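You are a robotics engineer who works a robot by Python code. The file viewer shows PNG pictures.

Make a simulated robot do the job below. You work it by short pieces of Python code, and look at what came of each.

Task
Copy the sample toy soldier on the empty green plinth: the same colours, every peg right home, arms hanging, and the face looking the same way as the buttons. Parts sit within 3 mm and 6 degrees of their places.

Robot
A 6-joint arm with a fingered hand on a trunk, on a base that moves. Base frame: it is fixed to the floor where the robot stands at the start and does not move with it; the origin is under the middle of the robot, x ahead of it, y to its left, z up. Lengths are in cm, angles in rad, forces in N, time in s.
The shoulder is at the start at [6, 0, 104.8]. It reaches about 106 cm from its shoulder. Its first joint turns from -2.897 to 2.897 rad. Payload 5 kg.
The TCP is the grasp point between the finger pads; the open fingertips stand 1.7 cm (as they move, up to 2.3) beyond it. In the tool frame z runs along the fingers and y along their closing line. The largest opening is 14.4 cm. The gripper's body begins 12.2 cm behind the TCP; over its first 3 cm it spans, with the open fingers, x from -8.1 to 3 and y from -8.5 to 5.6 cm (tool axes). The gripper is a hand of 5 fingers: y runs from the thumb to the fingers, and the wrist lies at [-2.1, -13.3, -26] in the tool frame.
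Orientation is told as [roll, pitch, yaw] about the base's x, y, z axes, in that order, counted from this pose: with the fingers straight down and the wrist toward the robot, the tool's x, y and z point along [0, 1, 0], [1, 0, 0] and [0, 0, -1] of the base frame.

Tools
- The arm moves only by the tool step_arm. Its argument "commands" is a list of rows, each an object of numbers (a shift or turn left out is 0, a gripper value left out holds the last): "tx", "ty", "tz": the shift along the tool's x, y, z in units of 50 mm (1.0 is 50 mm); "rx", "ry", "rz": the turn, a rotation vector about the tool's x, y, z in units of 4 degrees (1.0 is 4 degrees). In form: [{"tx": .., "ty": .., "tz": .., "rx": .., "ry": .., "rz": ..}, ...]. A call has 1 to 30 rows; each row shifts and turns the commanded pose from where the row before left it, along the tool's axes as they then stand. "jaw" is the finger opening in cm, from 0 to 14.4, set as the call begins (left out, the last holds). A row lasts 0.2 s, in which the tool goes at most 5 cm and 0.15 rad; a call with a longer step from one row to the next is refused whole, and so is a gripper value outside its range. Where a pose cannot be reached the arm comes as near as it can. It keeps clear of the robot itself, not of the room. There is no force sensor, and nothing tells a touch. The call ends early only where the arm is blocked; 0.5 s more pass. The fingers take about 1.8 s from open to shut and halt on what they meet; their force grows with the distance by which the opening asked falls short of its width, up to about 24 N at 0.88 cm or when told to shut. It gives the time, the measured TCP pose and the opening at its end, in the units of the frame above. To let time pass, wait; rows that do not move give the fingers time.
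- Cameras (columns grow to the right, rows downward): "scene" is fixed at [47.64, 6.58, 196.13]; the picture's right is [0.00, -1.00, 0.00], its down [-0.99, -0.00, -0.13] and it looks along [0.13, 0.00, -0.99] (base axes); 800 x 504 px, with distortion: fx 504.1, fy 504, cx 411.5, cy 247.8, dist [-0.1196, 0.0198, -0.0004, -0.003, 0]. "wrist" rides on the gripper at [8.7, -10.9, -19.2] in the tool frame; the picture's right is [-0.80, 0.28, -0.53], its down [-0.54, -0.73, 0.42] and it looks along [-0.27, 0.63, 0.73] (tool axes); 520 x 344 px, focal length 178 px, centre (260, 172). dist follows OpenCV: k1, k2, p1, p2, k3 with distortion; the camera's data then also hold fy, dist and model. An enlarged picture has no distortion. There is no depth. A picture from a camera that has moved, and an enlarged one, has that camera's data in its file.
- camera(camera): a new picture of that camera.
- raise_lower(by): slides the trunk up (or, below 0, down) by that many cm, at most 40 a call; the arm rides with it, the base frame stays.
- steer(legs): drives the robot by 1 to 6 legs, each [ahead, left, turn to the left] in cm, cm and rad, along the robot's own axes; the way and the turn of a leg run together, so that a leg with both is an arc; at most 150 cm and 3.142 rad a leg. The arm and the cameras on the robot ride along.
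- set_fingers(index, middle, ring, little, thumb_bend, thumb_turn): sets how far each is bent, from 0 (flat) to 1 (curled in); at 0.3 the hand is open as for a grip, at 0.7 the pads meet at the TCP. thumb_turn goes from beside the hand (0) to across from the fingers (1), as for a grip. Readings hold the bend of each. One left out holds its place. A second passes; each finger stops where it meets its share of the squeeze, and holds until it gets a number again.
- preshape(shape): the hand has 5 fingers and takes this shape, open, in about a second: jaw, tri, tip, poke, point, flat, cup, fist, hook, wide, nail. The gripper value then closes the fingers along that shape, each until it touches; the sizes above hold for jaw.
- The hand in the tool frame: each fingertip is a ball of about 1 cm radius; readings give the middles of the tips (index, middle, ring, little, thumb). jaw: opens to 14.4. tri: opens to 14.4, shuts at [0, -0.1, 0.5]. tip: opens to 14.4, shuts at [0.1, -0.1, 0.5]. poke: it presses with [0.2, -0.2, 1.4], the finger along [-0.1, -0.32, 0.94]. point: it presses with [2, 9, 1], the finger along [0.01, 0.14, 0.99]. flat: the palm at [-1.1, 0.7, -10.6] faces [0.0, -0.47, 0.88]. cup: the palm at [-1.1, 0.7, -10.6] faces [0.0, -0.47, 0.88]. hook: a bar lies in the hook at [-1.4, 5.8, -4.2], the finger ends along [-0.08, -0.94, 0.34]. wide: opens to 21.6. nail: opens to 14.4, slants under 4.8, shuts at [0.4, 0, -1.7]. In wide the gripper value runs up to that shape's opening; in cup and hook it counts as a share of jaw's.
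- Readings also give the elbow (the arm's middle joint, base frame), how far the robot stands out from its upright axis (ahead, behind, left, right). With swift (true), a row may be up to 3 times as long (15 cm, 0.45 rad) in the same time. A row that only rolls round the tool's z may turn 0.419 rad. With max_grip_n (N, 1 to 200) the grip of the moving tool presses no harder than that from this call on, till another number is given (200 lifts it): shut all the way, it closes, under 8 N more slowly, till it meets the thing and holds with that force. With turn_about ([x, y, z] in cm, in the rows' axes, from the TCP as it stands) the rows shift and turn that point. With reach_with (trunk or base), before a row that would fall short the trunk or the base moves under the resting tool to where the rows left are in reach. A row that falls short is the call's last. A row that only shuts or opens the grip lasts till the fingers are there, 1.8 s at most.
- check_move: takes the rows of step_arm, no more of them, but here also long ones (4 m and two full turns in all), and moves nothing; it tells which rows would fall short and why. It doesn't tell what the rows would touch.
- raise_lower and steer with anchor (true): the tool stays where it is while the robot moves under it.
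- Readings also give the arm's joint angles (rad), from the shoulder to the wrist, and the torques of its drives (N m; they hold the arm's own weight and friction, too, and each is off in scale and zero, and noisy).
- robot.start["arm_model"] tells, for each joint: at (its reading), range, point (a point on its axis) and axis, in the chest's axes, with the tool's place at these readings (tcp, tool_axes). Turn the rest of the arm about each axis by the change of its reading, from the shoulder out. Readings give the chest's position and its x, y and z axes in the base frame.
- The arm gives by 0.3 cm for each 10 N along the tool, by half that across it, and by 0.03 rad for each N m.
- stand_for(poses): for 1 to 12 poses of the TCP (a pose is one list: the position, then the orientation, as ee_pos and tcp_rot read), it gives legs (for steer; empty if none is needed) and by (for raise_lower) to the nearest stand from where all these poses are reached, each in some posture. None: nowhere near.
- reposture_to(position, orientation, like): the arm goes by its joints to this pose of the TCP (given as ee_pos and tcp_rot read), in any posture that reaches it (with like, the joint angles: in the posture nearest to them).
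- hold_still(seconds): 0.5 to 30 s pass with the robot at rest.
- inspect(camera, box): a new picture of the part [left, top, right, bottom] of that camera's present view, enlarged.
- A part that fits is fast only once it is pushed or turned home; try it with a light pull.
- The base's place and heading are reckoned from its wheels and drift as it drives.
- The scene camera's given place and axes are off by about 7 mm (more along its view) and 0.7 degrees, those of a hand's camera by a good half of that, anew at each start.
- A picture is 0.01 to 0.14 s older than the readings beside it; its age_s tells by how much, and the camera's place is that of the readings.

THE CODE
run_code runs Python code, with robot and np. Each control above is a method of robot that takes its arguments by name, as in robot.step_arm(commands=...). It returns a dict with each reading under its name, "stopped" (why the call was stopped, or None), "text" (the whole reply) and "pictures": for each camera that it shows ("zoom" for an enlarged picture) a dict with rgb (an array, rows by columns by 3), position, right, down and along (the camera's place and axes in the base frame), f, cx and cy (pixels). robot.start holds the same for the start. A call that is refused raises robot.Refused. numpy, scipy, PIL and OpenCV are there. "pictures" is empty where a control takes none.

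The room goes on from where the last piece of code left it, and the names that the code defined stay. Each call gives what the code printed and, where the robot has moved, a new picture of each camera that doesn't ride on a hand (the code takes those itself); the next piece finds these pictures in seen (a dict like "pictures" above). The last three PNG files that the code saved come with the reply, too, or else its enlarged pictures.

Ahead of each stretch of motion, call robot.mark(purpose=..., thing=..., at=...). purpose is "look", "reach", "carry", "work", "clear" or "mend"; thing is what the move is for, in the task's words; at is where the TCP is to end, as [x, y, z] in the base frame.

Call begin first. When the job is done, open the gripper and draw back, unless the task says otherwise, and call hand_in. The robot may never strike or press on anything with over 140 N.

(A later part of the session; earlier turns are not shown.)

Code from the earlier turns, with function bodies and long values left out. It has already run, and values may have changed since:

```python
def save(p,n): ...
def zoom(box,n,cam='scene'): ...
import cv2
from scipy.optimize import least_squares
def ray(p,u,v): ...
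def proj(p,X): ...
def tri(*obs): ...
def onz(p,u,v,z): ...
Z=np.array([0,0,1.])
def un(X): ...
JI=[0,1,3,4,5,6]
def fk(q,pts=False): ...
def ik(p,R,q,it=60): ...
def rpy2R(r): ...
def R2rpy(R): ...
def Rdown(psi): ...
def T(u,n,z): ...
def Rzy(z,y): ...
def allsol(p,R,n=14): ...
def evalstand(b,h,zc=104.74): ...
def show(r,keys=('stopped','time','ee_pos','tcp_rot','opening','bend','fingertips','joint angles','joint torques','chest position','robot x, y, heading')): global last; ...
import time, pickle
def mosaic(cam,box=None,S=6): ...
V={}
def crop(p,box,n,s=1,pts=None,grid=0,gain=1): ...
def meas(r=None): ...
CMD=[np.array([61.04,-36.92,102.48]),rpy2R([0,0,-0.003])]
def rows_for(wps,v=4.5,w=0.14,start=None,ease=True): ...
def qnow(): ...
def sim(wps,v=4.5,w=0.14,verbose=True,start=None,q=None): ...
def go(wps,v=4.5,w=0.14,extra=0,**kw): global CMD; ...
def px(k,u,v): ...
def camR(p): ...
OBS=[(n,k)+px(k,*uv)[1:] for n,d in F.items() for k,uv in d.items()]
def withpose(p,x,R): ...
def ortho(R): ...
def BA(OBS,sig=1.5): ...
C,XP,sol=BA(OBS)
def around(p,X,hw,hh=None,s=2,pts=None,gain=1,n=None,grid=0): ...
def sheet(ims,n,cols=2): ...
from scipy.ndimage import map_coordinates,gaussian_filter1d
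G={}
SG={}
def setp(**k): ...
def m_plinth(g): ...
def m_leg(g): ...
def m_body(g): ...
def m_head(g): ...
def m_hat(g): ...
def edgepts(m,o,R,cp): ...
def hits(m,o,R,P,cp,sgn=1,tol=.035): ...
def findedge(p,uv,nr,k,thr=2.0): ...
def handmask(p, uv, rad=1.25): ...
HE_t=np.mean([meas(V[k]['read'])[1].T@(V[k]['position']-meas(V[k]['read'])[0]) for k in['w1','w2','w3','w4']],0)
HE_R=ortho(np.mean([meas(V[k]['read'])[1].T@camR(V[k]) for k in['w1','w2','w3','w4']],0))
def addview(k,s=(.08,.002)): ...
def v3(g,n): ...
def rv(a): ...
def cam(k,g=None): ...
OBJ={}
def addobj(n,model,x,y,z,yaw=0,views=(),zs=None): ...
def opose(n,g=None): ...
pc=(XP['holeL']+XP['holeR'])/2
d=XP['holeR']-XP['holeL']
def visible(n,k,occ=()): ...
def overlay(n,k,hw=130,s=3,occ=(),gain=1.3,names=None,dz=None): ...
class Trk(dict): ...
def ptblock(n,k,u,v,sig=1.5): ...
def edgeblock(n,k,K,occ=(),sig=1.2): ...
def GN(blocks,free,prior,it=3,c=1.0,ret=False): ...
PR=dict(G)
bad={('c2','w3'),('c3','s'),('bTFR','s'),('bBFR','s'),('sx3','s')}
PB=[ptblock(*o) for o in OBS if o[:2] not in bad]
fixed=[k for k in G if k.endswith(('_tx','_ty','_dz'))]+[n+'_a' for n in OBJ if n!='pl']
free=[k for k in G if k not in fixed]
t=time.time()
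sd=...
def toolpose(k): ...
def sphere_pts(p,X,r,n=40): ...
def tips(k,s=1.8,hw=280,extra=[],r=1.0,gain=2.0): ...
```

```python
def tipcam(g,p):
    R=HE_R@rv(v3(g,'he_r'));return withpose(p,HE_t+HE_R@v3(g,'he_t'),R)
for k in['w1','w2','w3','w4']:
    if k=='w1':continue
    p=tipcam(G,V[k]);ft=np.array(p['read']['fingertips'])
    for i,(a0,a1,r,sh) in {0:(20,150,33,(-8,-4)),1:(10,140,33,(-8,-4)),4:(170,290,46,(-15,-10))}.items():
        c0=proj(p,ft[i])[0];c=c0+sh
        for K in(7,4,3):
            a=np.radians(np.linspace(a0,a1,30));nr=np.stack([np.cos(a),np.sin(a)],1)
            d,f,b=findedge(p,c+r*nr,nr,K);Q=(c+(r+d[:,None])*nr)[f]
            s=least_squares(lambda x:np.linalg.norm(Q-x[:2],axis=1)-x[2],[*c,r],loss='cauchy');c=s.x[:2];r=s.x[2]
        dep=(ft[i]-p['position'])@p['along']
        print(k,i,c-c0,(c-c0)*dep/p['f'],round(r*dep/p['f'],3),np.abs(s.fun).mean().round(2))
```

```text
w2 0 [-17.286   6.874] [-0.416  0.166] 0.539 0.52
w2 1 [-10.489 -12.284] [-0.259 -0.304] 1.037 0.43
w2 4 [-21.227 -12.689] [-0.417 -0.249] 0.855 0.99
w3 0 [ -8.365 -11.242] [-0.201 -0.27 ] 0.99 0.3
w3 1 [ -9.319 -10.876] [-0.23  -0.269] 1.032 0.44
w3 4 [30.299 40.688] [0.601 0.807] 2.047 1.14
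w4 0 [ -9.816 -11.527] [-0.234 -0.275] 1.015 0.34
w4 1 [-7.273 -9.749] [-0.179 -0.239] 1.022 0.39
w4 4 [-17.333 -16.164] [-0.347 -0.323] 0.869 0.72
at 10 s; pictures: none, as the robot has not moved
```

```python
PR['he_t0']=0.166;SG['he_t0']=.04;PR['he_t1']=0.168;SG['he_t1']=.04
for K in(3,2.5):
    EB=[edgeblock(n,k,K) for n in OBJ for k in OBJ[n]['views']]
    sd=GN(PB+EB,free,PR,it=3,c=.7)
def pg(*pre):print({k:round(float(G[k]),3) for k in G if k.startswith(pre)})
pg('zt','zb','he_','pl_','legR_','legL_','body_','head_','hat_','s_')
for k in['w1','w2','w3','w4']:
    x,R=toolpose(k);print(k,x,R2rpy(R))
x,R=toolpose('w4');print(CMD[0],R2rpy(CMD[1]))
print('leg in tool',R.T@(opose('legR')[0]-x))
```

```text
{'zt': 80.184, 'zb': 82.79, 's_t0': -1.614, 's_r0': -0.001, 's_t1': 0.299, 's_r1': -0.001, 's_t2': 0.552, 's_r2': -0.005, 'he_t0': 0.16, 'he_r0': -0.01, 'he_t1': 0.159, 'he_r1': 0.001, 'he_t2': 0.007, 'he_r2': 0.003, 'pl_x': 69.4, 'pl_y': 0.247, 'pl_a': -1.052, 'pl_tx': 0.0, 'pl_ty': 0.0, 'pl_dz': 0.0, 'legR_x': 56.876, 'legR_y': 44.425, 'legR_a': 0.0, 'legR_tx': 0.0, 'legR_ty': 0.0, 'legR_dz': 0.0, 'legL_x': 53.697, 'legL_y': 49.504, 'legL_a': 0.0, 'legL_tx': 0.0, 'legL_ty': 0.0, 'legL_dz': 0.0, 'body_x': 102.77, 'body_y': -20.684, 'body_a': 0.0, 'body_tx': 0.0, 'body_ty': 0.0, 'body_dz': 0.0, 'head_x': 87.089, 'head_y': -23.456, 'head_a': 0.0, 'head_tx': 0.0, 'head_ty': 0.0, 'head_dz': 0.0, 'hat_x': 40.566, 'hat_y': 53.301, 'hat_a': 0.0, 'hat_tx': 0.0, 'hat_ty': 0.0, 'hat_dz': 0.0}
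w1 [ 61.068 -36.972 102.418] [-0.     0.    -0.003]
w2 [ 61.919  -8.022 100.044] [-0.006  0.008  0.21 ]
w3 [60.056 21.185 98.566] [-0.001  0.005  0.403]
w4 [57.383 44.63  94.452] [-0.001  0.006  0.566]
[57.517 44.534 94.5  ] [0.    0.    0.567]
leg in tool [ 0.108 -0.471 11.665]
at 10 s; pictures: none, as the robot has not moved
```

```python
def newview(k,box=[170,150,345,290]):
    V[k]=mosaic('wrist',box);addview(k)
    for i in range(3):PR[f'{k}_t{i}']=0.;PR[f'{k}_r{i}']=0.
    return V[k]
def goto_true(p,R,cur,pre=[],**kw):
    # command so that the true pose (now cur) becomes p,R
    dp=CMD[0]-cur[0];D=CMD[1]@cur[1].T
    return go([(np.array(a)+dp,D@b) for a,b in pre+[(p,R)]],**kw)
Rg=Rdown(31.5)
o=opose('legR')[0];pgr=np.array([o[0],o[1],88.7])-Rg@np.array([0,0.15,0])
robot.mark(purpose='reach',thing='first leg',at=pgr.tolist())
r=goto_true(pgr,Rg,toolpose('w4'),pre=[(pgr+[0,0,2.5],Rg)],v=2)
newview('w5')
def fitview(k,objs,freeobj=[],Ks=(8,5,3,2.5),occ=None,extra=[],more=[],quiet=False):
    fr=[f'{k}_{a}{i}' for a in'tr' for i in range(3)]+freeobj
    occ=objs if occ is None else occ
    for K in Ks:
        EB=[b for b in(edgeblock(n,k,K,occ) for n in objs) if b]+[b for b in(edgeblock(n,k2,K,occ) for n,k2 in more) if b]
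        sd=GN(EB+extra,fr,PR,it=3,c=max(.6,K/4))
    if not quiet:
        print([(b.name,len(b(G)),round(float(np.median(np.abs(b(G)))*b.sig),2)) for b in EB])
        print({k:(round(float(G[k]),3),round(float(sd[k]),3)) for k in fr})
    return sd
fitview('w5',['legR','legL'])
x,R=toolpose('w5');print(x,R2rpy(R),'leg in tool',R.T@(opose('legR')[0]-x))
sheet([overlay('legR','w5',260,2,names=['legR','legL'],gain=1.6)],'a.png',1)
```

```text
stopped None
time 10.7
ee_pos [56.81, 44.3, 88.75]
tcp_rot [0.002, -0.003, 0.549]
opening 5.12
joint angles [-1.087, 0.49, 0.0, 1.66, -0.831, 0.592, 0.906]
joint torques [-0.73, -30.83, 1.14, -16.22, -1.17, -1.36, 0.1]
cmd [56.882 44.251 88.748] meas-cmd [-0.072  0.049  0.002] [-0.     0.003 -0.002] chest z 104.7
[(('legR', 'w5'), 240, 0.34), (('legL', 'w5'), 292, 0.26)]
{'w5_t0': (-0.1, 0.007), 'w5_t1': (0.07, 0.002), 'w5_t2': (-0.034, 0.012), 'w5_r0': (0.0, 0.001), 'w5_r1': (-0.001, 0.001), 'w5_r2': (-0.001, 0.001)}
[56.841 44.353 88.815] [ 0.001 -0.002  0.55 ] leg in tool [0.039 0.054 6.025]
at 11 s; pictures: scene, a.png
```

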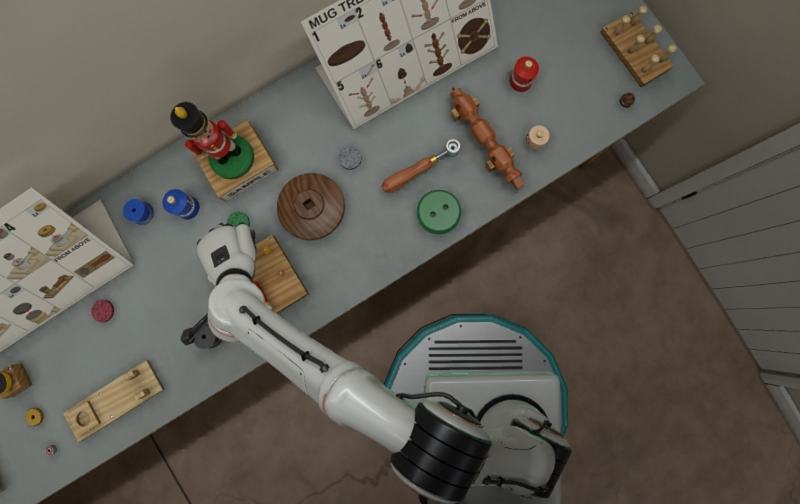

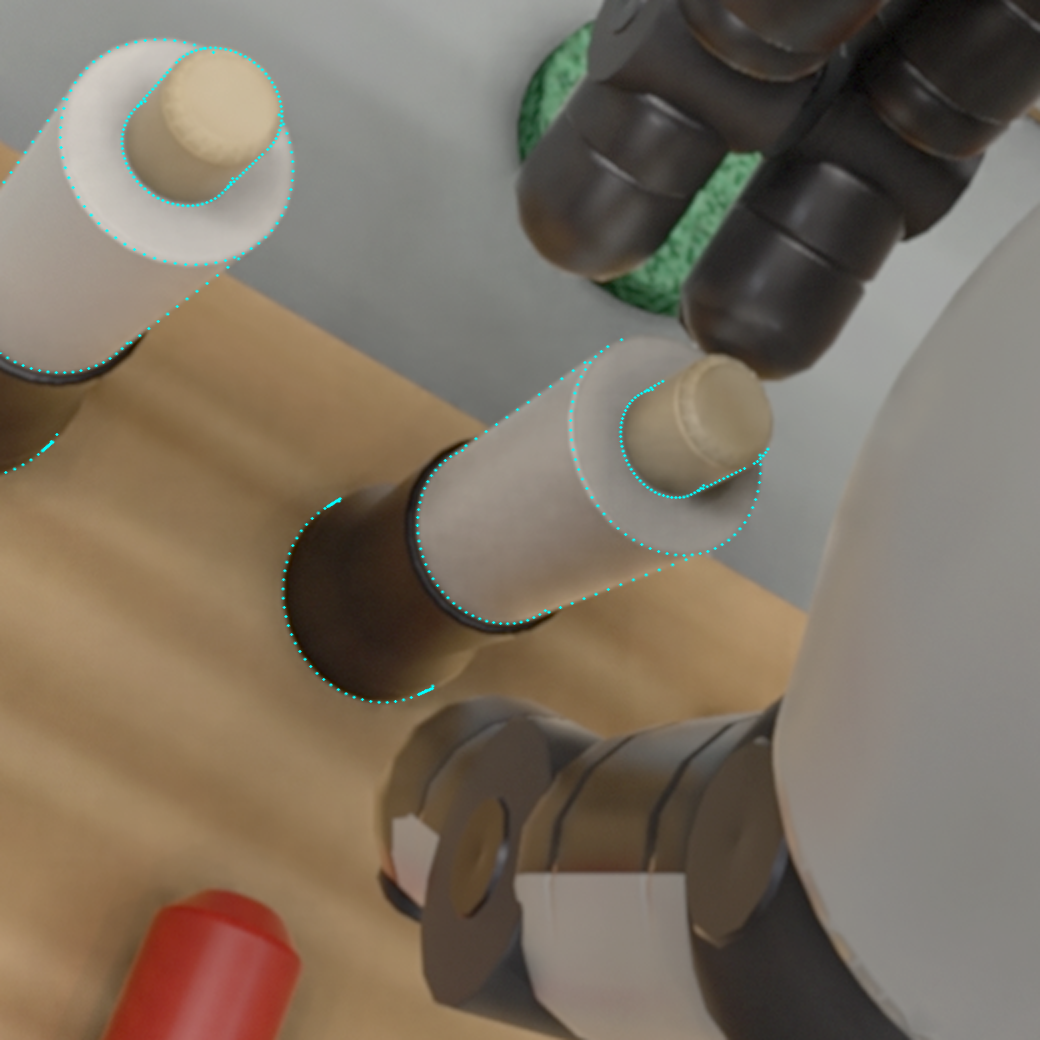

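```python
def grip(j,**kw):
    r=robot.step_arm(commands=[dict(tx=0.)],jaw=j,**kw);show(r,keys=('stopped','time','ee_pos','tcp_rot','opening','bend','fingertips','joint torques'));return r
r=grip(0)
newview('w6')
fitview('w6',['legL'],occ=['legR','legL'])
def clone(n,src,model=None):
    OBJ[n]=dict(OBJ[src]);OBJ[n]['views']=[]
    for s in('_x','_y','_a','_tx','_ty','_dz'):G[n+s]=G[src+s];SG[n+s]=SG[src+s];PR[n+s]=G[src+s]
clone('legR6','legR')
fitview('w6',['legL','legR6'],['legR6_x','legR6_y','legR6_tx','legR6_ty'])
x,R=toolpose('w6');print(x,R2rpy(R),'leg in tool',R.T@(opose('legR6')[0]-x),R.T@opose('legR6')[1][:,2])
sheet([overlay('legR6','w6',260,2,names=['legR6','legL'],gain=1.6)],'a.png',1)
```

```text
stopped None
time 13.0
ee_pos [56.8, 44.32, 88.73]
tcp_rot [0.003, -0.006, 0.548]
opening 1.33
bend [0.67, 0.68, 0.98, 1.0, 0.65, 1.0]
fingertips [[1.34, 1.56, 0.65], [-1.31, 1.37, 0.5], [-3.47, -1.06, -8.49], [-5.09, -1.04, -9.35], [0.12, -2.0, 0.4]]
joint torques [-0.23, -32.06, 1.37, -16.63, -1.06, -1.19, 0.06]
[(('legL', 'w6'), 293, 0.27)]
{'w6_t0': (-0.102, 0.018), 'w6_t1': (0.076, 0.008), 'w6_t2': (-0.028, 0.029), 'w6_r0': (0.001, 0.001), 'w6_r1': (-0.0, 0.001), 'w6_r2': (0.0, 0.002)}
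[(('legL', 'w6'), 293, 0.26), (('legR6', 'w6'), 97, 0.18)]
{'w6_t0': (-0.097, 0.018), 'w6_t1': (0.077, 0.008), 'w6_t2': (-0.037, 0.028), 'w6_r0': (0.001, 0.001), 'w6_r1': (-0.0, 0.001), 'w6_r2': (0.0, 0.002), 'legR6_x': (56.883, 0.015), 'legR6_y': (44.378, 0.01), 'legR6_tx': (-0.0, 0.002), 'legR6_ty': (-0.037, 0.002)}
[56.842 44.38  88.795] [ 0.001 -0.003  0.551] leg in tool [-0.029  0.016  6.005] [ 0.021 -0.028 -0.999]
at 13 s; pictures: scene, a.png
```

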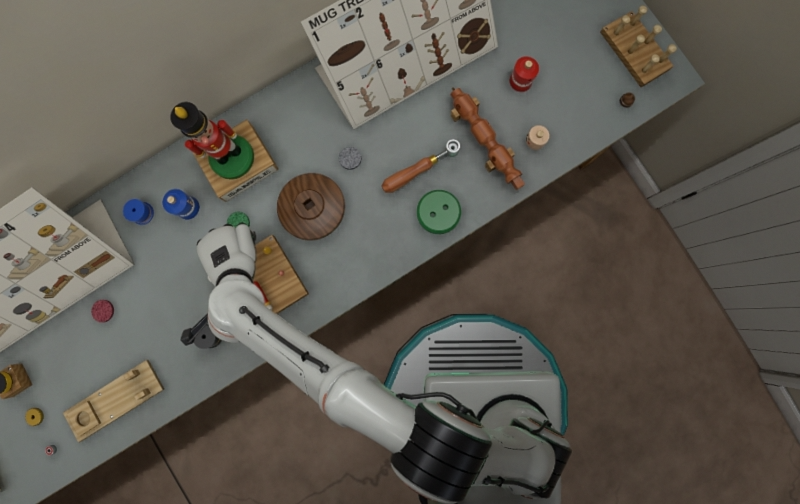

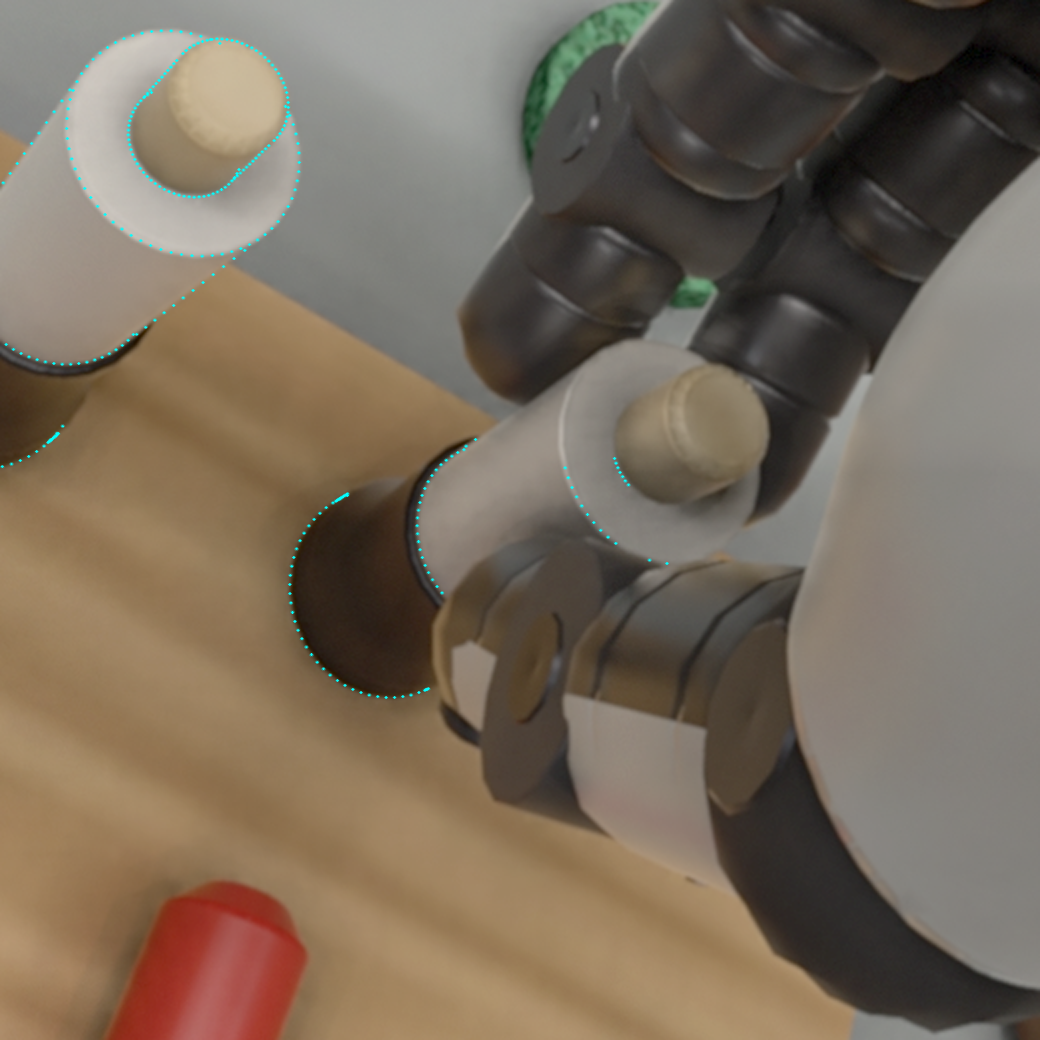

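```python
def handmask(p,uv,rad=1.15,P=None):
    if p.get('cam')!='wrist':return np.zeros(len(uv),bool)
    m=np.full((2064//4,3120//4),1e3,np.float32)
    ft=np.array(p['read']['fingertips']);cp=tipcam(G,p)
    for i,base in((1,(1800,1000)),(0,(1680,930)),(4,(1720,1420))):
        if i==1 and ft[1][2]<-3:continue
        c=proj(cp,ft[i])[0];dep=(ft[i]-cp['position'])@cp['along'];r=rad*p['f']/dep
        if i==4:
            c=c+[-3,3];cv2.line(m,tuple((c/4).astype(int).tolist()),(base[0]//4,base[1]//4),0,int(2*r/4*1.1))
            cv2.line(m,tuple(((c+[5,35])/4).astype(int).tolist()),(base[0]//4,(base[1]+60)//4),0,int(2*r/4))
        else:cv2.line(m,tuple((c/4).astype(int).tolist()),(base[0]//4,base[1]//4),float(dep+1.2),int(2*r/4*1.05))
    cv2.fillPoly(m,[np.array([[1830,760],[1900,695],[2030,695],[3120,1150],[3120,2064],[2500,2064],[2140,1360],[1740,1610],[1600,1500],[1620,1330],[1660,1180],[1740,1090],[1860,1010],[1820,880]])//4],0)
    for pg in p.get('mask',[]):cv2.fillPoly(m,[np.array(pg)//4],0)
    ii=np.clip((uv/4).astype(int),0,[m.shape[1]-1,m.shape[0]-1]);d=(P-p['position'])@p['along']
    return m[ii[:,1],ii[:,0]]<d
def visible(n,k,occ=()):
    p=cam(k);m=OBJ[n]['m'](G);o,R=opose(n);P,Tn,fl=edgepts(m,o,R,p['position'])
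    uv=proj(p,P);t=proj(p,P+.01*Tn)-uv;t/=np.linalg.norm(t,axis=1)[:,None]+1e-12
    ok=~hits(m,o,R,P,p['position'])&(fl!=2)
    if (fl==1).any():
        i=np.where(fl==1)[0];L=(P[i]-o)@R
        dd=(P[i]-p['position']);dd/=np.linalg.norm(dd,axis=1)[:,None]
        pr=np.array(m['prof']);tt=np.arange(.05,.35,.05);Q=L[:,None]+(dd@R)[:,None]*tt[None,:,None]
        ok[i]&=~(np.hypot(Q[...,0],Q[...,1])<np.interp(Q[...,2],pr[:,1],pr[:,0],0,0)).any(1)
    for n2 in occ:
        if n2!=n:ok&=~hits(OBJ[n2]['m'](G),*opose(n2),P,p['position'],tol=-.05)
    H,W=p['rgb'].shape[:2];ok&=(uv>8).all(1)&(uv[:,0]<W-8)&(uv[:,1]<H-8)&~handmask(p,uv,P=P)
    for dx,dy in((8,8),(-8,-8),(8,-8),(-8,8)):
        ii=np.clip((uv+[dx,dy]).astype(int),0,[W-1,H-1]);ok&=p['rgb'][ii[:,1],ii[:,0]].sum(1)>0
    if p.get('cam')=='scene' and 'mask' in p:
        for pg_ in p['mask']:ok&=np.array([cv2.pointPolygonTest(np.array(pg_,np.float32),(float(a),float(b)),False)<0 for a,b in uv])
    return p,uv,np.stack([-t[:,1],t[:,0]],1),ok
def toolpose(k,g=None):
    g=g or G;p=cam(k,g);R=camR(p)@rv(v3(g,'he_r')).T;x=p['position']-R@v3(g,'he_t');Rt=R@HE_R.T
    return x-Rt@HE_t,Rt
def held(n,model,k,o,R,st=(.3,.3,.05),sr=(.08,.08,.05)):
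    # object riding in the tool frame; o,R = pose in the tool frame
    def pose(g):
        x,Rt=toolpose(OBJ[n]['k'],g);return x+Rt@v3(g,n+'_t'),Rt@rv(v3(g,n+'_r'))@OBJ[n]['Rh']
    OBJ[n]=dict(m=model,pose=pose,k=k,Rh=R,views=[])
    for i in range(3):
        G[f'{n}_t{i}']=PR[f'{n}_t{i}']=float(o[i]);SG[f'{n}_t{i}']=st[i];G[f'{n}_r{i}']=PR[f'{n}_r{i}']=0.;SG[f'{n}_r{i}']=sr[i]
def inhand(n):return v3(G,n+'_t'),rv(v3(G,n+'_r'))@OBJ[n]['Rh']
def hp(n):return [f'{n}_{a}{i}' for a in'tr' for i in range(3)]
fitview('w6',['legL','legR6'],['legR6_x','legR6_y','legR6_tx','legR6_ty'])
x,R=toolpose('w6');o,Ro=opose('legR6');held('H1',m_leg,'w6',R.T@(o-x),R.T@Ro);print(inhand('H1'))
def hole(s):
    o,R=opose('pl');return o+R@np.array([s*G['p_d'],0,G['p_h']])
print(hole(-1),hole(1))
tgt=hole(-1)+[0,0,9.0]
robot.mark(purpose='carry',thing='first leg',at=(hole(-1)+[0,0,6]).tolist())
c0=CMD[0].copy();Rc=CMD[1].copy()
wps=[(c0+[0,0,1],Rc),(c0+[0,0,3],Rc),(c0+[.5,-2,6],Rc),(tgt+[-1,4,3.5],Rc),(tgt,Rc)]
sim(wps)
r=go(wps);print(r['fingertips'])
newview('w7',[130,110,345,290]);OBJ['H1']['k']='w7'
sheet([overlay('H1','w7',260,2,names=['H1','pl'],occ=['H1'],gain=1.6,dz=0)],'a.png',1)
```

```text
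[(('legL', 'w6'), 293, 0.27), (('legR6', 'w6'), 240, 0.33)]
{'w6_t0': (-0.086, 0.016), 'w6_t1': (0.081, 0.008), 'w6_t2': (-0.061, 0.024), 'w6_r0': (0.001, 0.001), 'w6_r1': (0.001, 0.001), 'w6_r2': (0.0, 0.002), 'legR6_x': (56.877, 0.015), 'legR6_y': (44.385, 0.01), 'legR6_tx': (0.001, 0.001), 'legR6_ty': (-0.034, 0.002)}
(array([-0.018,  0.006,  5.982]), array([[-0.523,  0.852,  0.018],
       [ 0.852,  0.524, -0.027],
       [-0.033,  0.001, -0.999]]))
[68.558  1.723 82.373] [70.243 -1.228 82.373]
rows 14 max err 0.00 max dq 0.26 min|q5| 0.39 end [-0.2    0.019  2.23   0.577  0.397 -1.033]
stopped None
time 17.0
ee_pos [68.51, 1.81, 91.57]
tcp_rot [0.002, -0.003, 0.55]
opening 1.32
joint angles [-0.201, 0.016, 0.0, 2.231, 0.565, 0.4, -1.021]
joint torques [-0.45, -19.5, 1.29, -15.99, 0.56, -1.06, 0.01]
cmd [68.558  1.723 91.373] meas-cmd [-0.048  0.087  0.197] [-0.     0.003 -0.001] chest z 104.74
[[1.34, 1.56, 0.65], [-1.1, 1.31, 0.4], [-3.45, -0.57, -9.31], [-5.22, -0.83, -10.01], [0.06, -1.93, 0.33]]
at 17 s; pictures: scene, a.png
```

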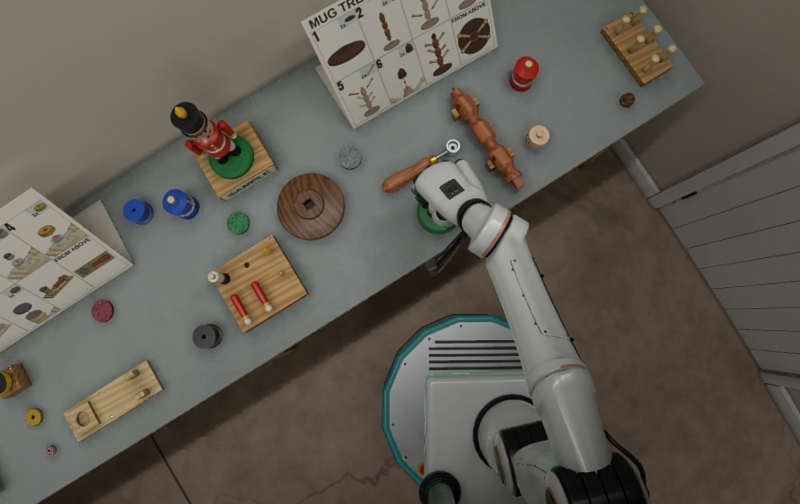

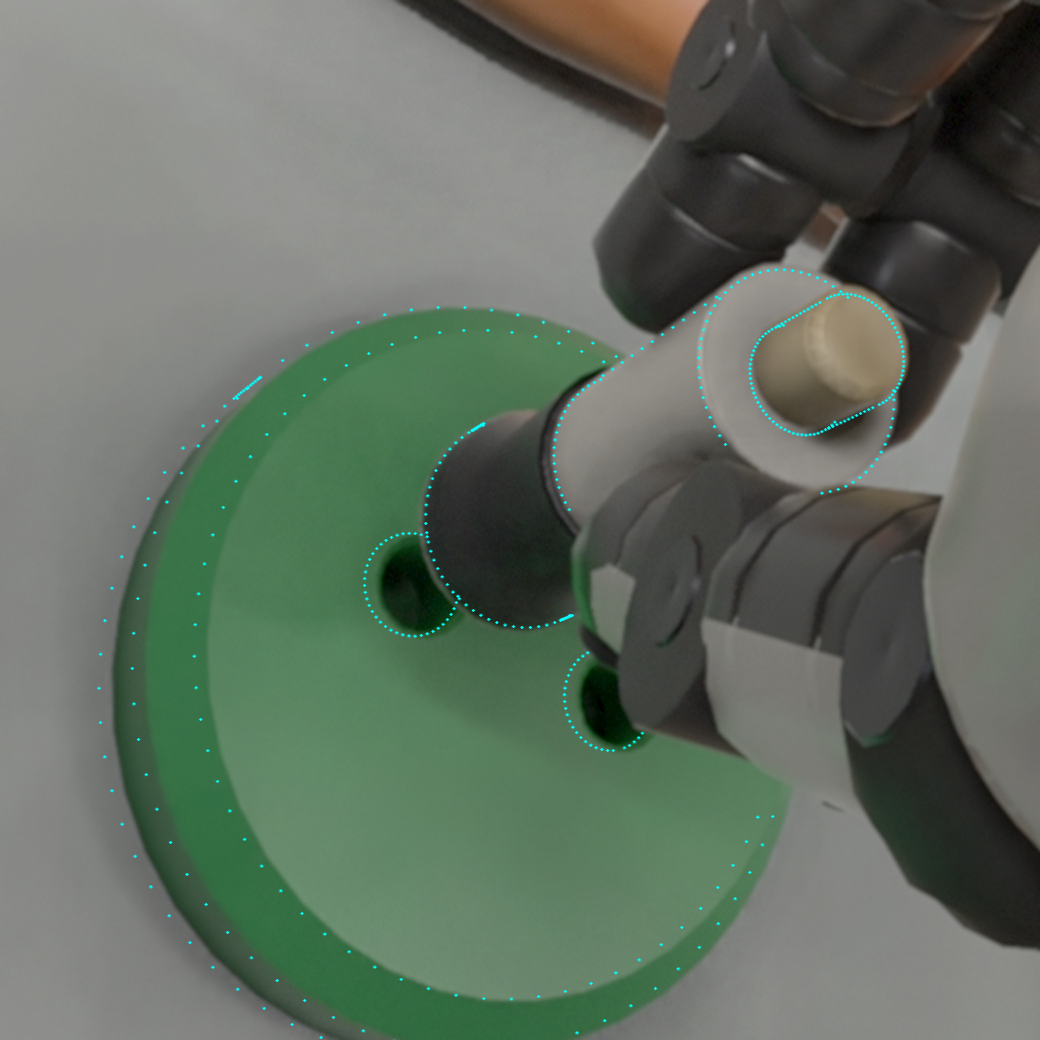

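```python
fitview('w7',['pl'],occ=['H1'],Ks=(12,8,5,3))
fitview('w7',['pl','H1'],hp('H1'),occ=['H1'],Ks=(6,4,3,2.5))
x,R=toolpose('w7');o,Ro=opose('H1');print(x,R2rpy(R),inhand('H1'));print('leg base',o,'axis',Ro[:,2],'peg tip',o-1.2*Ro[:,2],'hole',hole(-1))
sheet([overlay('H1','w7',260,2,names=['H1','pl'],occ=['H1'],gain=1.6,dz=0)],'a.png',1)
```

```text
[(('pl', 'w7'), 213, 0.2)]
{'w7_t0': (-0.097, 0.017), 'w7_t1': (0.104, 0.017), 'w7_t2': (-0.108, 0.022), 'w7_r0': (0.0, 0.002), 'w7_r1': (0.001, 0.002), 'w7_r2': (-0.0, 0.002)}
[(('pl', 'w7'), 212, 0.2), (('H1', 'w7'), 253, 0.38)]
{'w7_t0': (-0.097, 0.017), 'w7_t1': (0.104, 0.017), 'w7_t2': (-0.105, 0.023), 'w7_r0': (0.0, 0.002), 'w7_r1': (0.001, 0.002), 'w7_r2': (-0.0, 0.002), 'H1_t0': (0.023, 0.011), 'H1_t1': (-0.078, 0.014), 'H1_t2': (5.9, 0.033), 'H1_r0': (0.016, 0.002), 'H1_r1': (0.001, 0.002), 'H1_r2': (0.007, 0.05)}
[68.572  1.86  91.54 ] [ 0.002 -0.003  0.55 ] (array([ 0.023, -0.078,  5.9  ]), array([[-0.529,  0.848,  0.017],
       [ 0.848,  0.529, -0.011],
       [-0.018,  0.008, -1.   ]]))
leg base [68.505  1.859 85.639] axis [-0.02   0.005  1.   ] peg tip [68.529  1.852 84.439] hole [68.558  1.723 82.373]
at 17 s; pictures: a.png
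```

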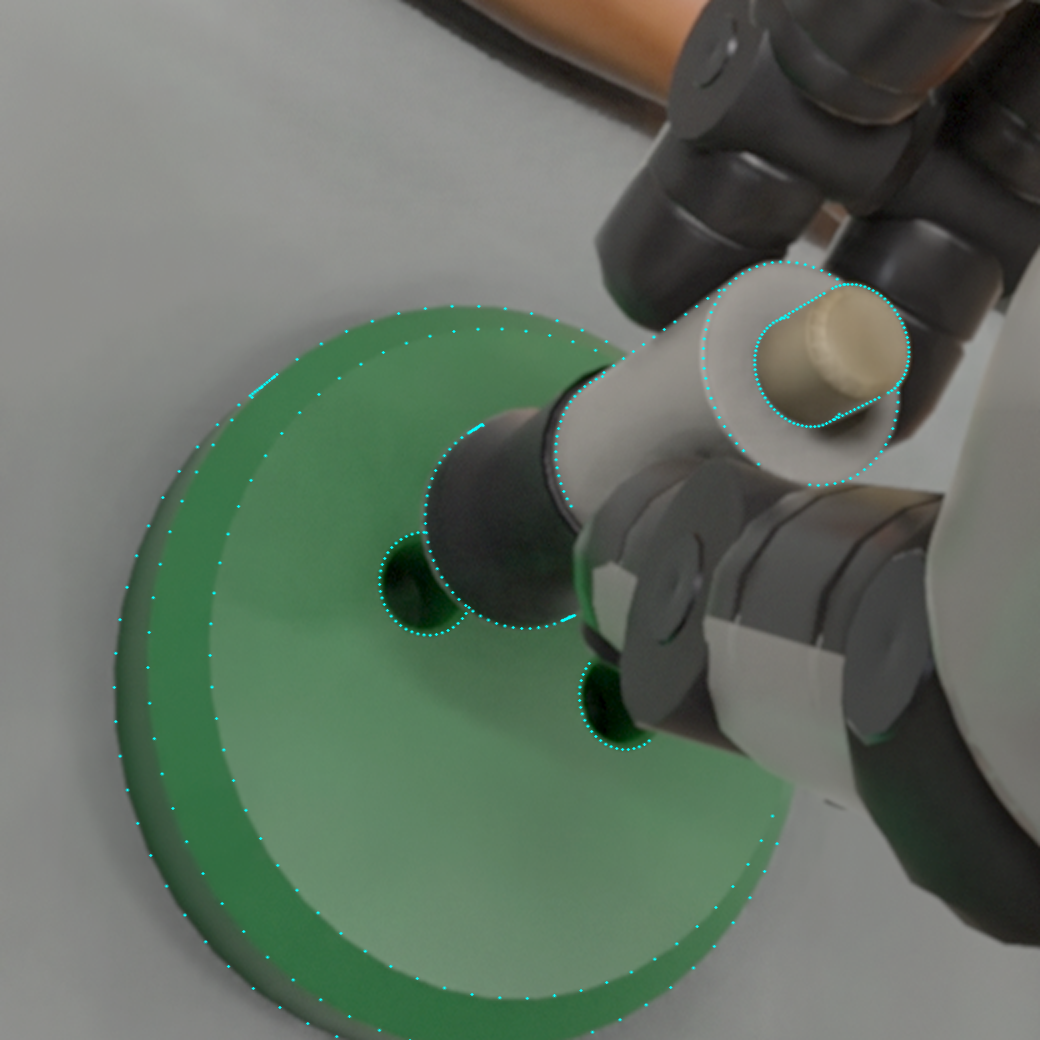

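```python
def align(a,b):
    a=a/np.linalg.norm(a);b=np.array(b,float)/np.linalg.norm(b);c=np.cross(a,b);s=np.linalg.norm(c)
    return np.eye(3) if s<1e-9 else rv(c/s*np.arctan2(s,a@b))
def tool_for(n,o_t,R_t):
    oh,Rh=inhand(n);Rt=R_t@Rh.T;return o_t-Rt@oh,Rt
o,Ro=opose('H1');Rt_=align(Ro[:,2],Z)@Ro
p1,R1=tool_for('H1',hole(-1)+[0,0,1.5],Rt_)
r=goto_true(p1,R1,toolpose('w7'),v=1.0)
def look(k,hn,objs,box=[130,110,345,290],fo=[],Ks=(12,8,5,3)):
    newview(k,box);OBJ[hn]['k']=k
    for a in hp(hn):PR[a]=G[a]
    fitview(k,objs,occ=[hn]+objs,Ks=Ks,quiet=True)
    fitview(k,objs+[hn],hp(hn)+fo,occ=[hn]+objs,Ks=(6,4,3,2.5))
    x,R=toolpose(k);o,Ro=opose(hn);print('tool',x,R2rpy(R),'inhand',inhand(hn)[0],inhand(hn)[1][:,2]);print('obj',o,'axis',Ro[:,2]);return o,Ro
o,Ro=look('w8','H1',['pl']);print('peg tip',o-1.2*Ro[:,2],'hole',hole(-1))
sheet([overlay('H1','w8',260,2,names=['H1','pl'],occ=['H1'],gain=1.6,dz=0)],'a.png',1)
```

```text
stopped None
time 18.0
ee_pos [68.72, 1.66, 89.73]
tcp_rot [0.016, 0.006, 0.55]
opening 1.32
joint angles [-0.188, 0.058, 0.0, 2.231, 0.651, 0.389, -1.105]
joint torques [0.38, -20.57, 1.05, -15.57, 0.72, -0.85, 0.01]
cmd [68.728  1.555 89.604] meas-cmd [-0.008  0.105  0.126] [ 0.002 -0.002 -0.001] chest z 104.74
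[(('pl', 'w8'), 149, 0.19), (('H1', 'w8'), 252, 0.31)]
{'w8_t0': (-0.058, 0.016), 'w8_t1': (0.117, 0.015), 'w8_t2': (0.032, 0.025), 'w8_r0': (0.0, 0.002), 'w8_r1': (0.0, 0.002), 'w8_r2': (0.0, 0.002), 'H1_t0': (0.06, 0.011), 'H1_t1': (-0.105, 0.013), 'H1_t2': (5.817, 0.032), 'H1_r0': (0.013, 0.002), 'H1_r1': (0.001, 0.002), 'H1_r2': (0.007, 0.05)}
tool [68.695  1.715 89.738] [0.018 0.01  0.551] inhand [ 0.06  -0.105  5.817] [ 0.017 -0.015 -1.   ]
obj [68.473  1.769 83.924] axis [-0.004 -0.003  1.   ]
peg tip [68.478  1.773 82.724] hole [68.558  1.723 82.373]
at 18 s; pictures: scene, a.png
```

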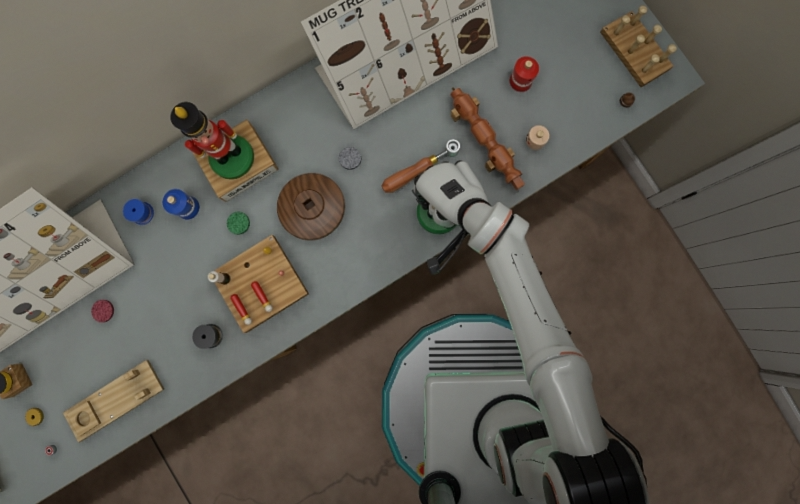

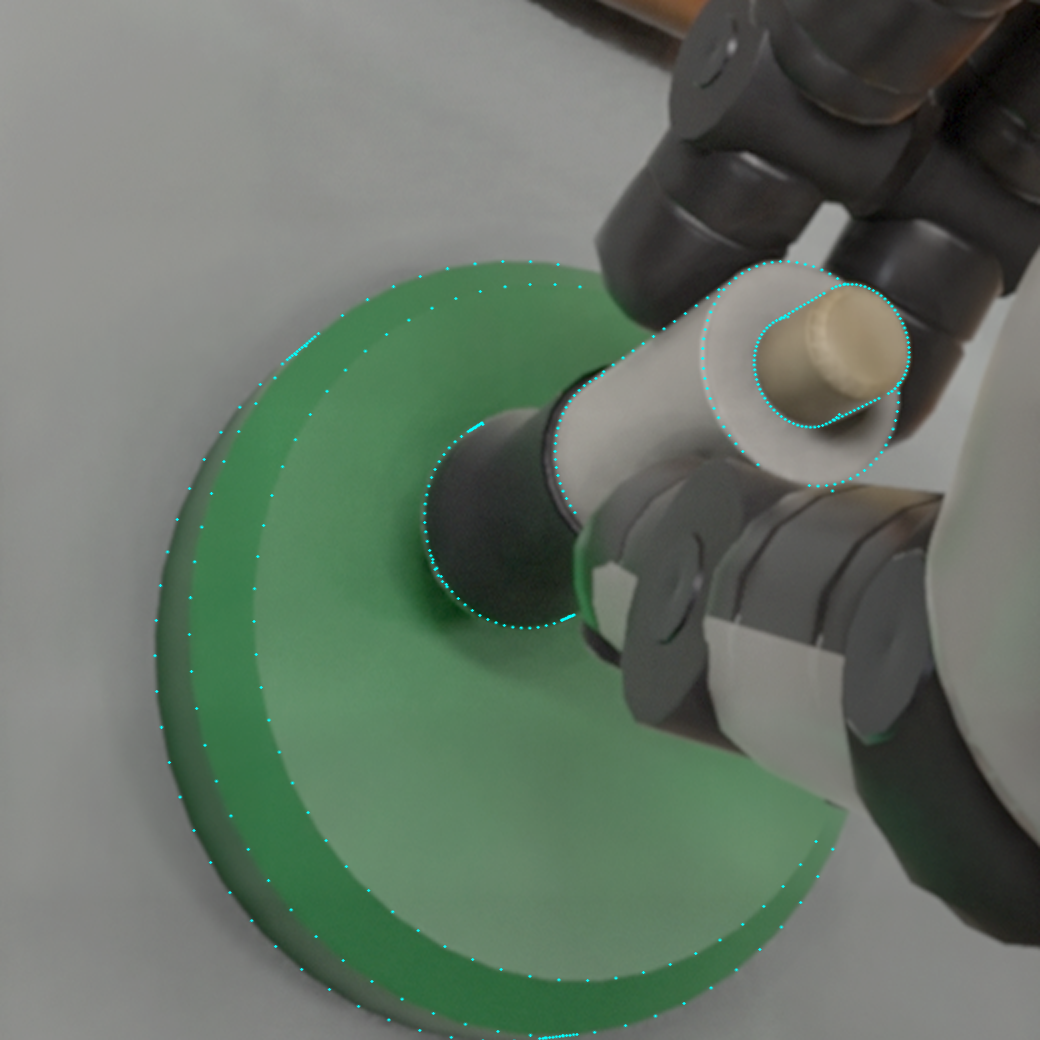

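```python
clone('tmp','legR');SG['tmp_dz']=1
fitview('w5',['legL','tmp'],['tmp_x','tmp_y','tmp_dz','tmp_tx','tmp_ty'])
x,R=toolpose('w5');print(R.T@(opose('tmp')[0]-x))
clone('tmp','legR6');SG['tmp_dz']=1
fitview('w6',['legL','tmp'],['tmp_x','tmp_y','tmp_dz','tmp_tx','tmp_ty'])
x,R=toolpose('w6');print(R.T@(opose('tmp')[0]-x))
SG['H1_t2']=1;fitview('w8',['pl','H1'],hp('H1'),occ=['H1'],Ks=(4,3,2.5))
```

```text
[(('legL', 'w5'), 293, 0.24), (('tmp', 'w5'), 275, 0.38)]
{'w5_t0': (-0.09, 0.018), 'w5_t1': (0.075, 0.008), 'w5_t2': (-0.044, 0.028), 'w5_r0': (0.001, 0.001), 'w5_r1': (-0.0, 0.001), 'w5_r2': (0.0, 0.002), 'tmp_x': (56.843, 0.025), 'tmp_y': (44.433, 0.01), 'tmp_dz': (0.073, 0.051), 'tmp_tx': (-0.001, 0.001), 'tmp_ty': (-0.002, 0.003)}
[0.061 0.02  5.942]
[(('legL', 'w6'), 293, 0.27), (('tmp', 'w6'), 238, 0.23)]
{'w6_t0': (-0.102, 0.018), 'w6_t1': (0.076, 0.008), 'w6_t2': (-0.028, 0.029), 'w6_r0': (0.001, 0.001), 'w6_r1': (-0.0, 0.001), 'w6_r2': (0.0, 0.002), 'tmp_x': (56.775, 0.028), 'tmp_y': (44.387, 0.01), 'tmp_dz': (0.234, 0.055), 'tmp_tx': (0.001, 0.001), 'tmp_ty': (-0.044, 0.003)}
[ 0.034 -0.068  5.78 ]
[(('pl', 'w8'), 150, 0.18), (('H1', 'w8'), 253, 0.33)]
{'w8_t0': (-0.058, 0.016), 'w8_t1': (0.116, 0.015), 'w8_t2': (0.031, 0.025), 'w8_r0': (0.0, 0.002), 'w8_r1': (0.0, 0.002), 'w8_r2': (0.0, 0.002), 'H1_t0': (0.094, 0.013), 'H1_t1': (-0.146, 0.016), 'H1_t2': (5.697, 0.041), 'H1_r0': (0.008, 0.002), 'H1_r1': (-0.002, 0.002), 'H1_r2': (0.007, 0.05)}
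at 18 s; pictures: none, as the robot has not moved
```

```python
robot.mark(purpose='work',thing='first leg',at=(hole(-1)+[0,0,5.6]).tolist())
c0=CMD[0].copy();Rc=CMD[1].copy();d=np.array([.08,-.05,0])
r=go([(c0+d+[0,0,-.25],Rc),(c0+d+[0,0,-1.65],Rc)],v=.35);print(r['fingertips'])
SG['H1_t2']=.3
o,Ro=look('w9','H1',['pl']);print('hole',hole(-1))
sheet([overlay('H1','w9',260,2,names=['H1','pl'],occ=['H1'],gain=1.6,dz=0)],'a.png',1)
```

```text
stopped None
time 19.5
ee_pos [68.74, 1.46, 88.14]
tcp_rot [0.018, 0.006, 0.549]
opening 1.28
joint angles [-0.183, 0.086, 0.0, 2.241, 0.752, 0.36, -1.199]
joint torques [0.49, -18.41, 1.42, -13.33, 0.36, -0.79, -0.19]
cmd [68.808  1.505 87.954] meas-cmd [-0.068 -0.045  0.186] [ 0.003 -0.001 -0.002] chest z 104.75
[[1.34, 1.56, 0.65], [-1.1, 1.31, 0.4], [-3.45, -0.57, -9.31], [-5.22, -0.83, -10.01], [0.06, -1.93, 0.33]]
[(('pl', 'w9'), 142, 0.19), (('H1', 'w9'), 254, 0.25)]
{'w9_t0': (-0.078, 0.014), 'w9_t1': (0.105, 0.013), 'w9_t2': (0.016, 0.026), 'w9_r0': (0.0, 0.002), 'w9_r1': (0.001, 0.002), 'w9_r2': (-0.0, 0.002), 'H1_t0': (0.134, 0.012), 'H1_t1': (-0.136, 0.016), 'H1_t2': (5.742, 0.04), 'H1_r0': (0.011, 0.002), 'H1_r1': (0.009, 0.002), 'H1_r2': (0.007, 0.05)}
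tool [68.756  1.584 88.31 ] [0.018 0.007 0.55 ] inhand [ 0.134 -0.136  5.742] [ 0.009 -0.016 -1.   ]
obj [68.481  1.69  82.573] axis [-0.003 -0.012  1.   ]
hole [68.558  1.723 82.373]
at 20 s; pictures: scene, a.png
```

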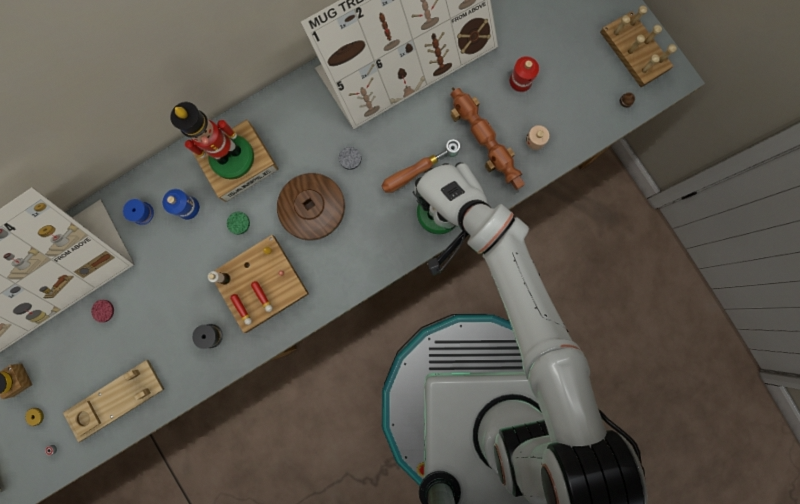

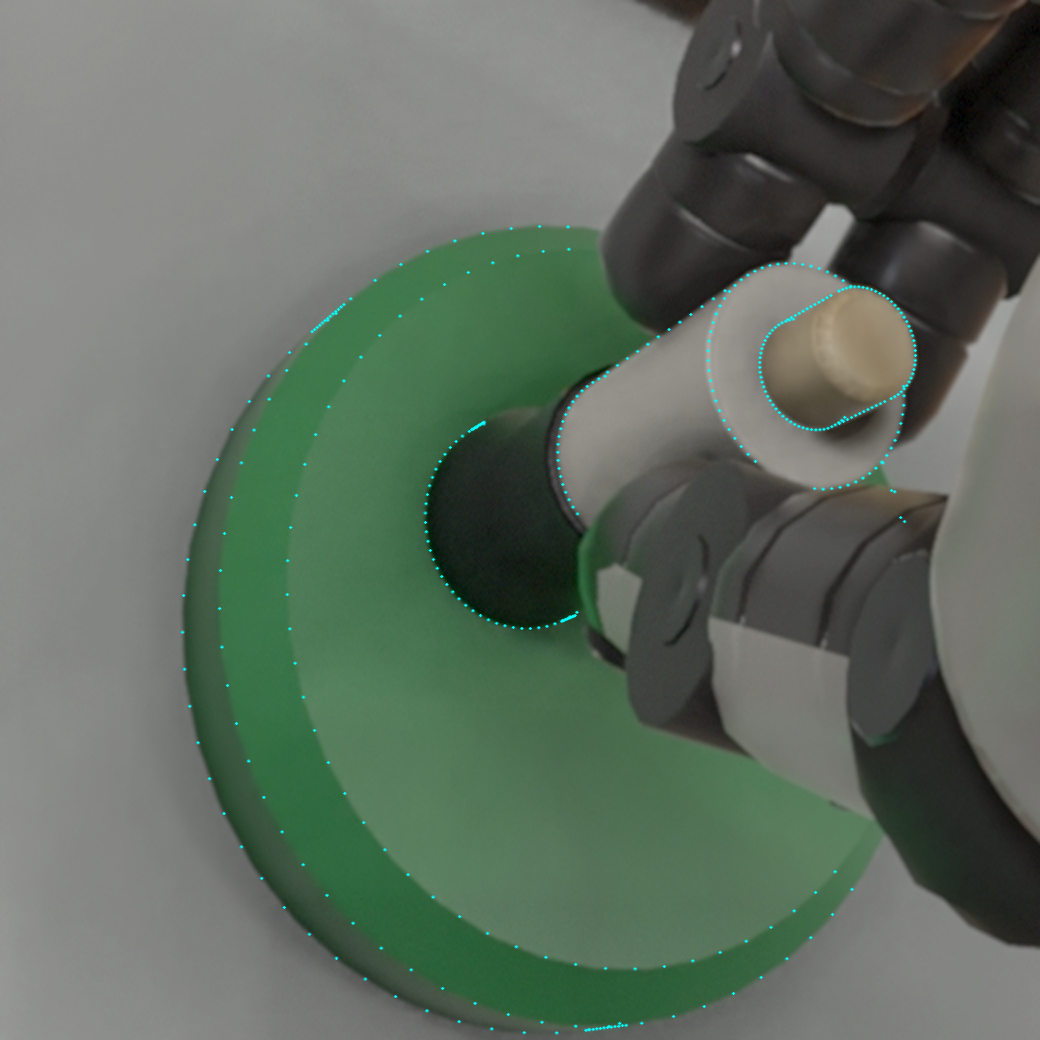

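```python
c0=CMD[0].copy();Rc=CMD[1].copy()
r=go([(c0+[0,0,-.45],Rc)],v=.25);print(r['fingertips'])
o,Ro=look('w10','H1',['pl']);print('hole',hole(-1))
def force(r1,r0):
    q=np.array(r1['joint angles'])[JI];x,R,P,A=fk(q,True);J=np.cross(A,(x-P)/100)
    d=np.array(r1['joint torques'])[JI]-np.array(r0['joint torques'])[JI]
    return -np.linalg.lstsq(J,d,rcond=None)[0]
print('force on hand',force(V['w9']['read'],V['w8']['read']),force(V['w10']['read'],V['w8']['read']))
sheet([overlay('H1','w10',260,2,names=['H1','pl'],occ=['H1'],gain=1.6,dz=0)],'a.png',1)
```

```text
stopped None
time 20.2
ee_pos [68.83, 1.59, 88.15]
tcp_rot [0.018, 0.004, 0.549]
opening 1.31
joint angles [-0.185, 0.089, 0.0, 2.241, 0.768, 0.354, -1.211]
joint torques [1.12, -14.11, 1.68, -9.5, -0.16, -0.85, -0.34]
cmd [68.808  1.505 87.504] meas-cmd [0.022 0.085 0.646] [ 0.004 -0.003 -0.002] chest z 104.74
[[1.24, 1.36, 0.53], [-1.16, 1.28, 0.51], [-3.45, -0.57, -9.31], [-5.22, -0.83, -10.01], [-0.01, -1.89, 0.27]]
[(('pl', 'w10'), 145, 0.19), (('H1', 'w10'), 249, 0.23)]
{'w10_t0': (-0.113, 0.014), 'w10_t1': (0.115, 0.013), 'w10_t2': (0.149, 0.024), 'w10_r0': (0.0, 0.002), 'w10_r1': (0.0, 0.002), 'w10_r2': (-0.0, 0.002), 'H1_t0': (0.098, 0.013), 'H1_t1': (-0.215, 0.016), 'H1_t2': (5.677, 0.042), 'H1_r0': (0.021, 0.002), 'H1_r1': (0.002, 0.002), 'H1_r2': (0.007, 0.05)}
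tool [68.802  1.652 88.212] [0.017 0.005 0.552] inhand [ 0.098 -0.215  5.677] [ 0.016 -0.006 -1.   ]
obj [68.49   1.69  82.539] axis [ 0.    -0.001  1.   ]
hole [68.558  1.723 82.373]
force on hand [0.813 0.608 3.997] [ 0.927  1.891 12.295]
at 20 s; pictures: scene, a.png
```

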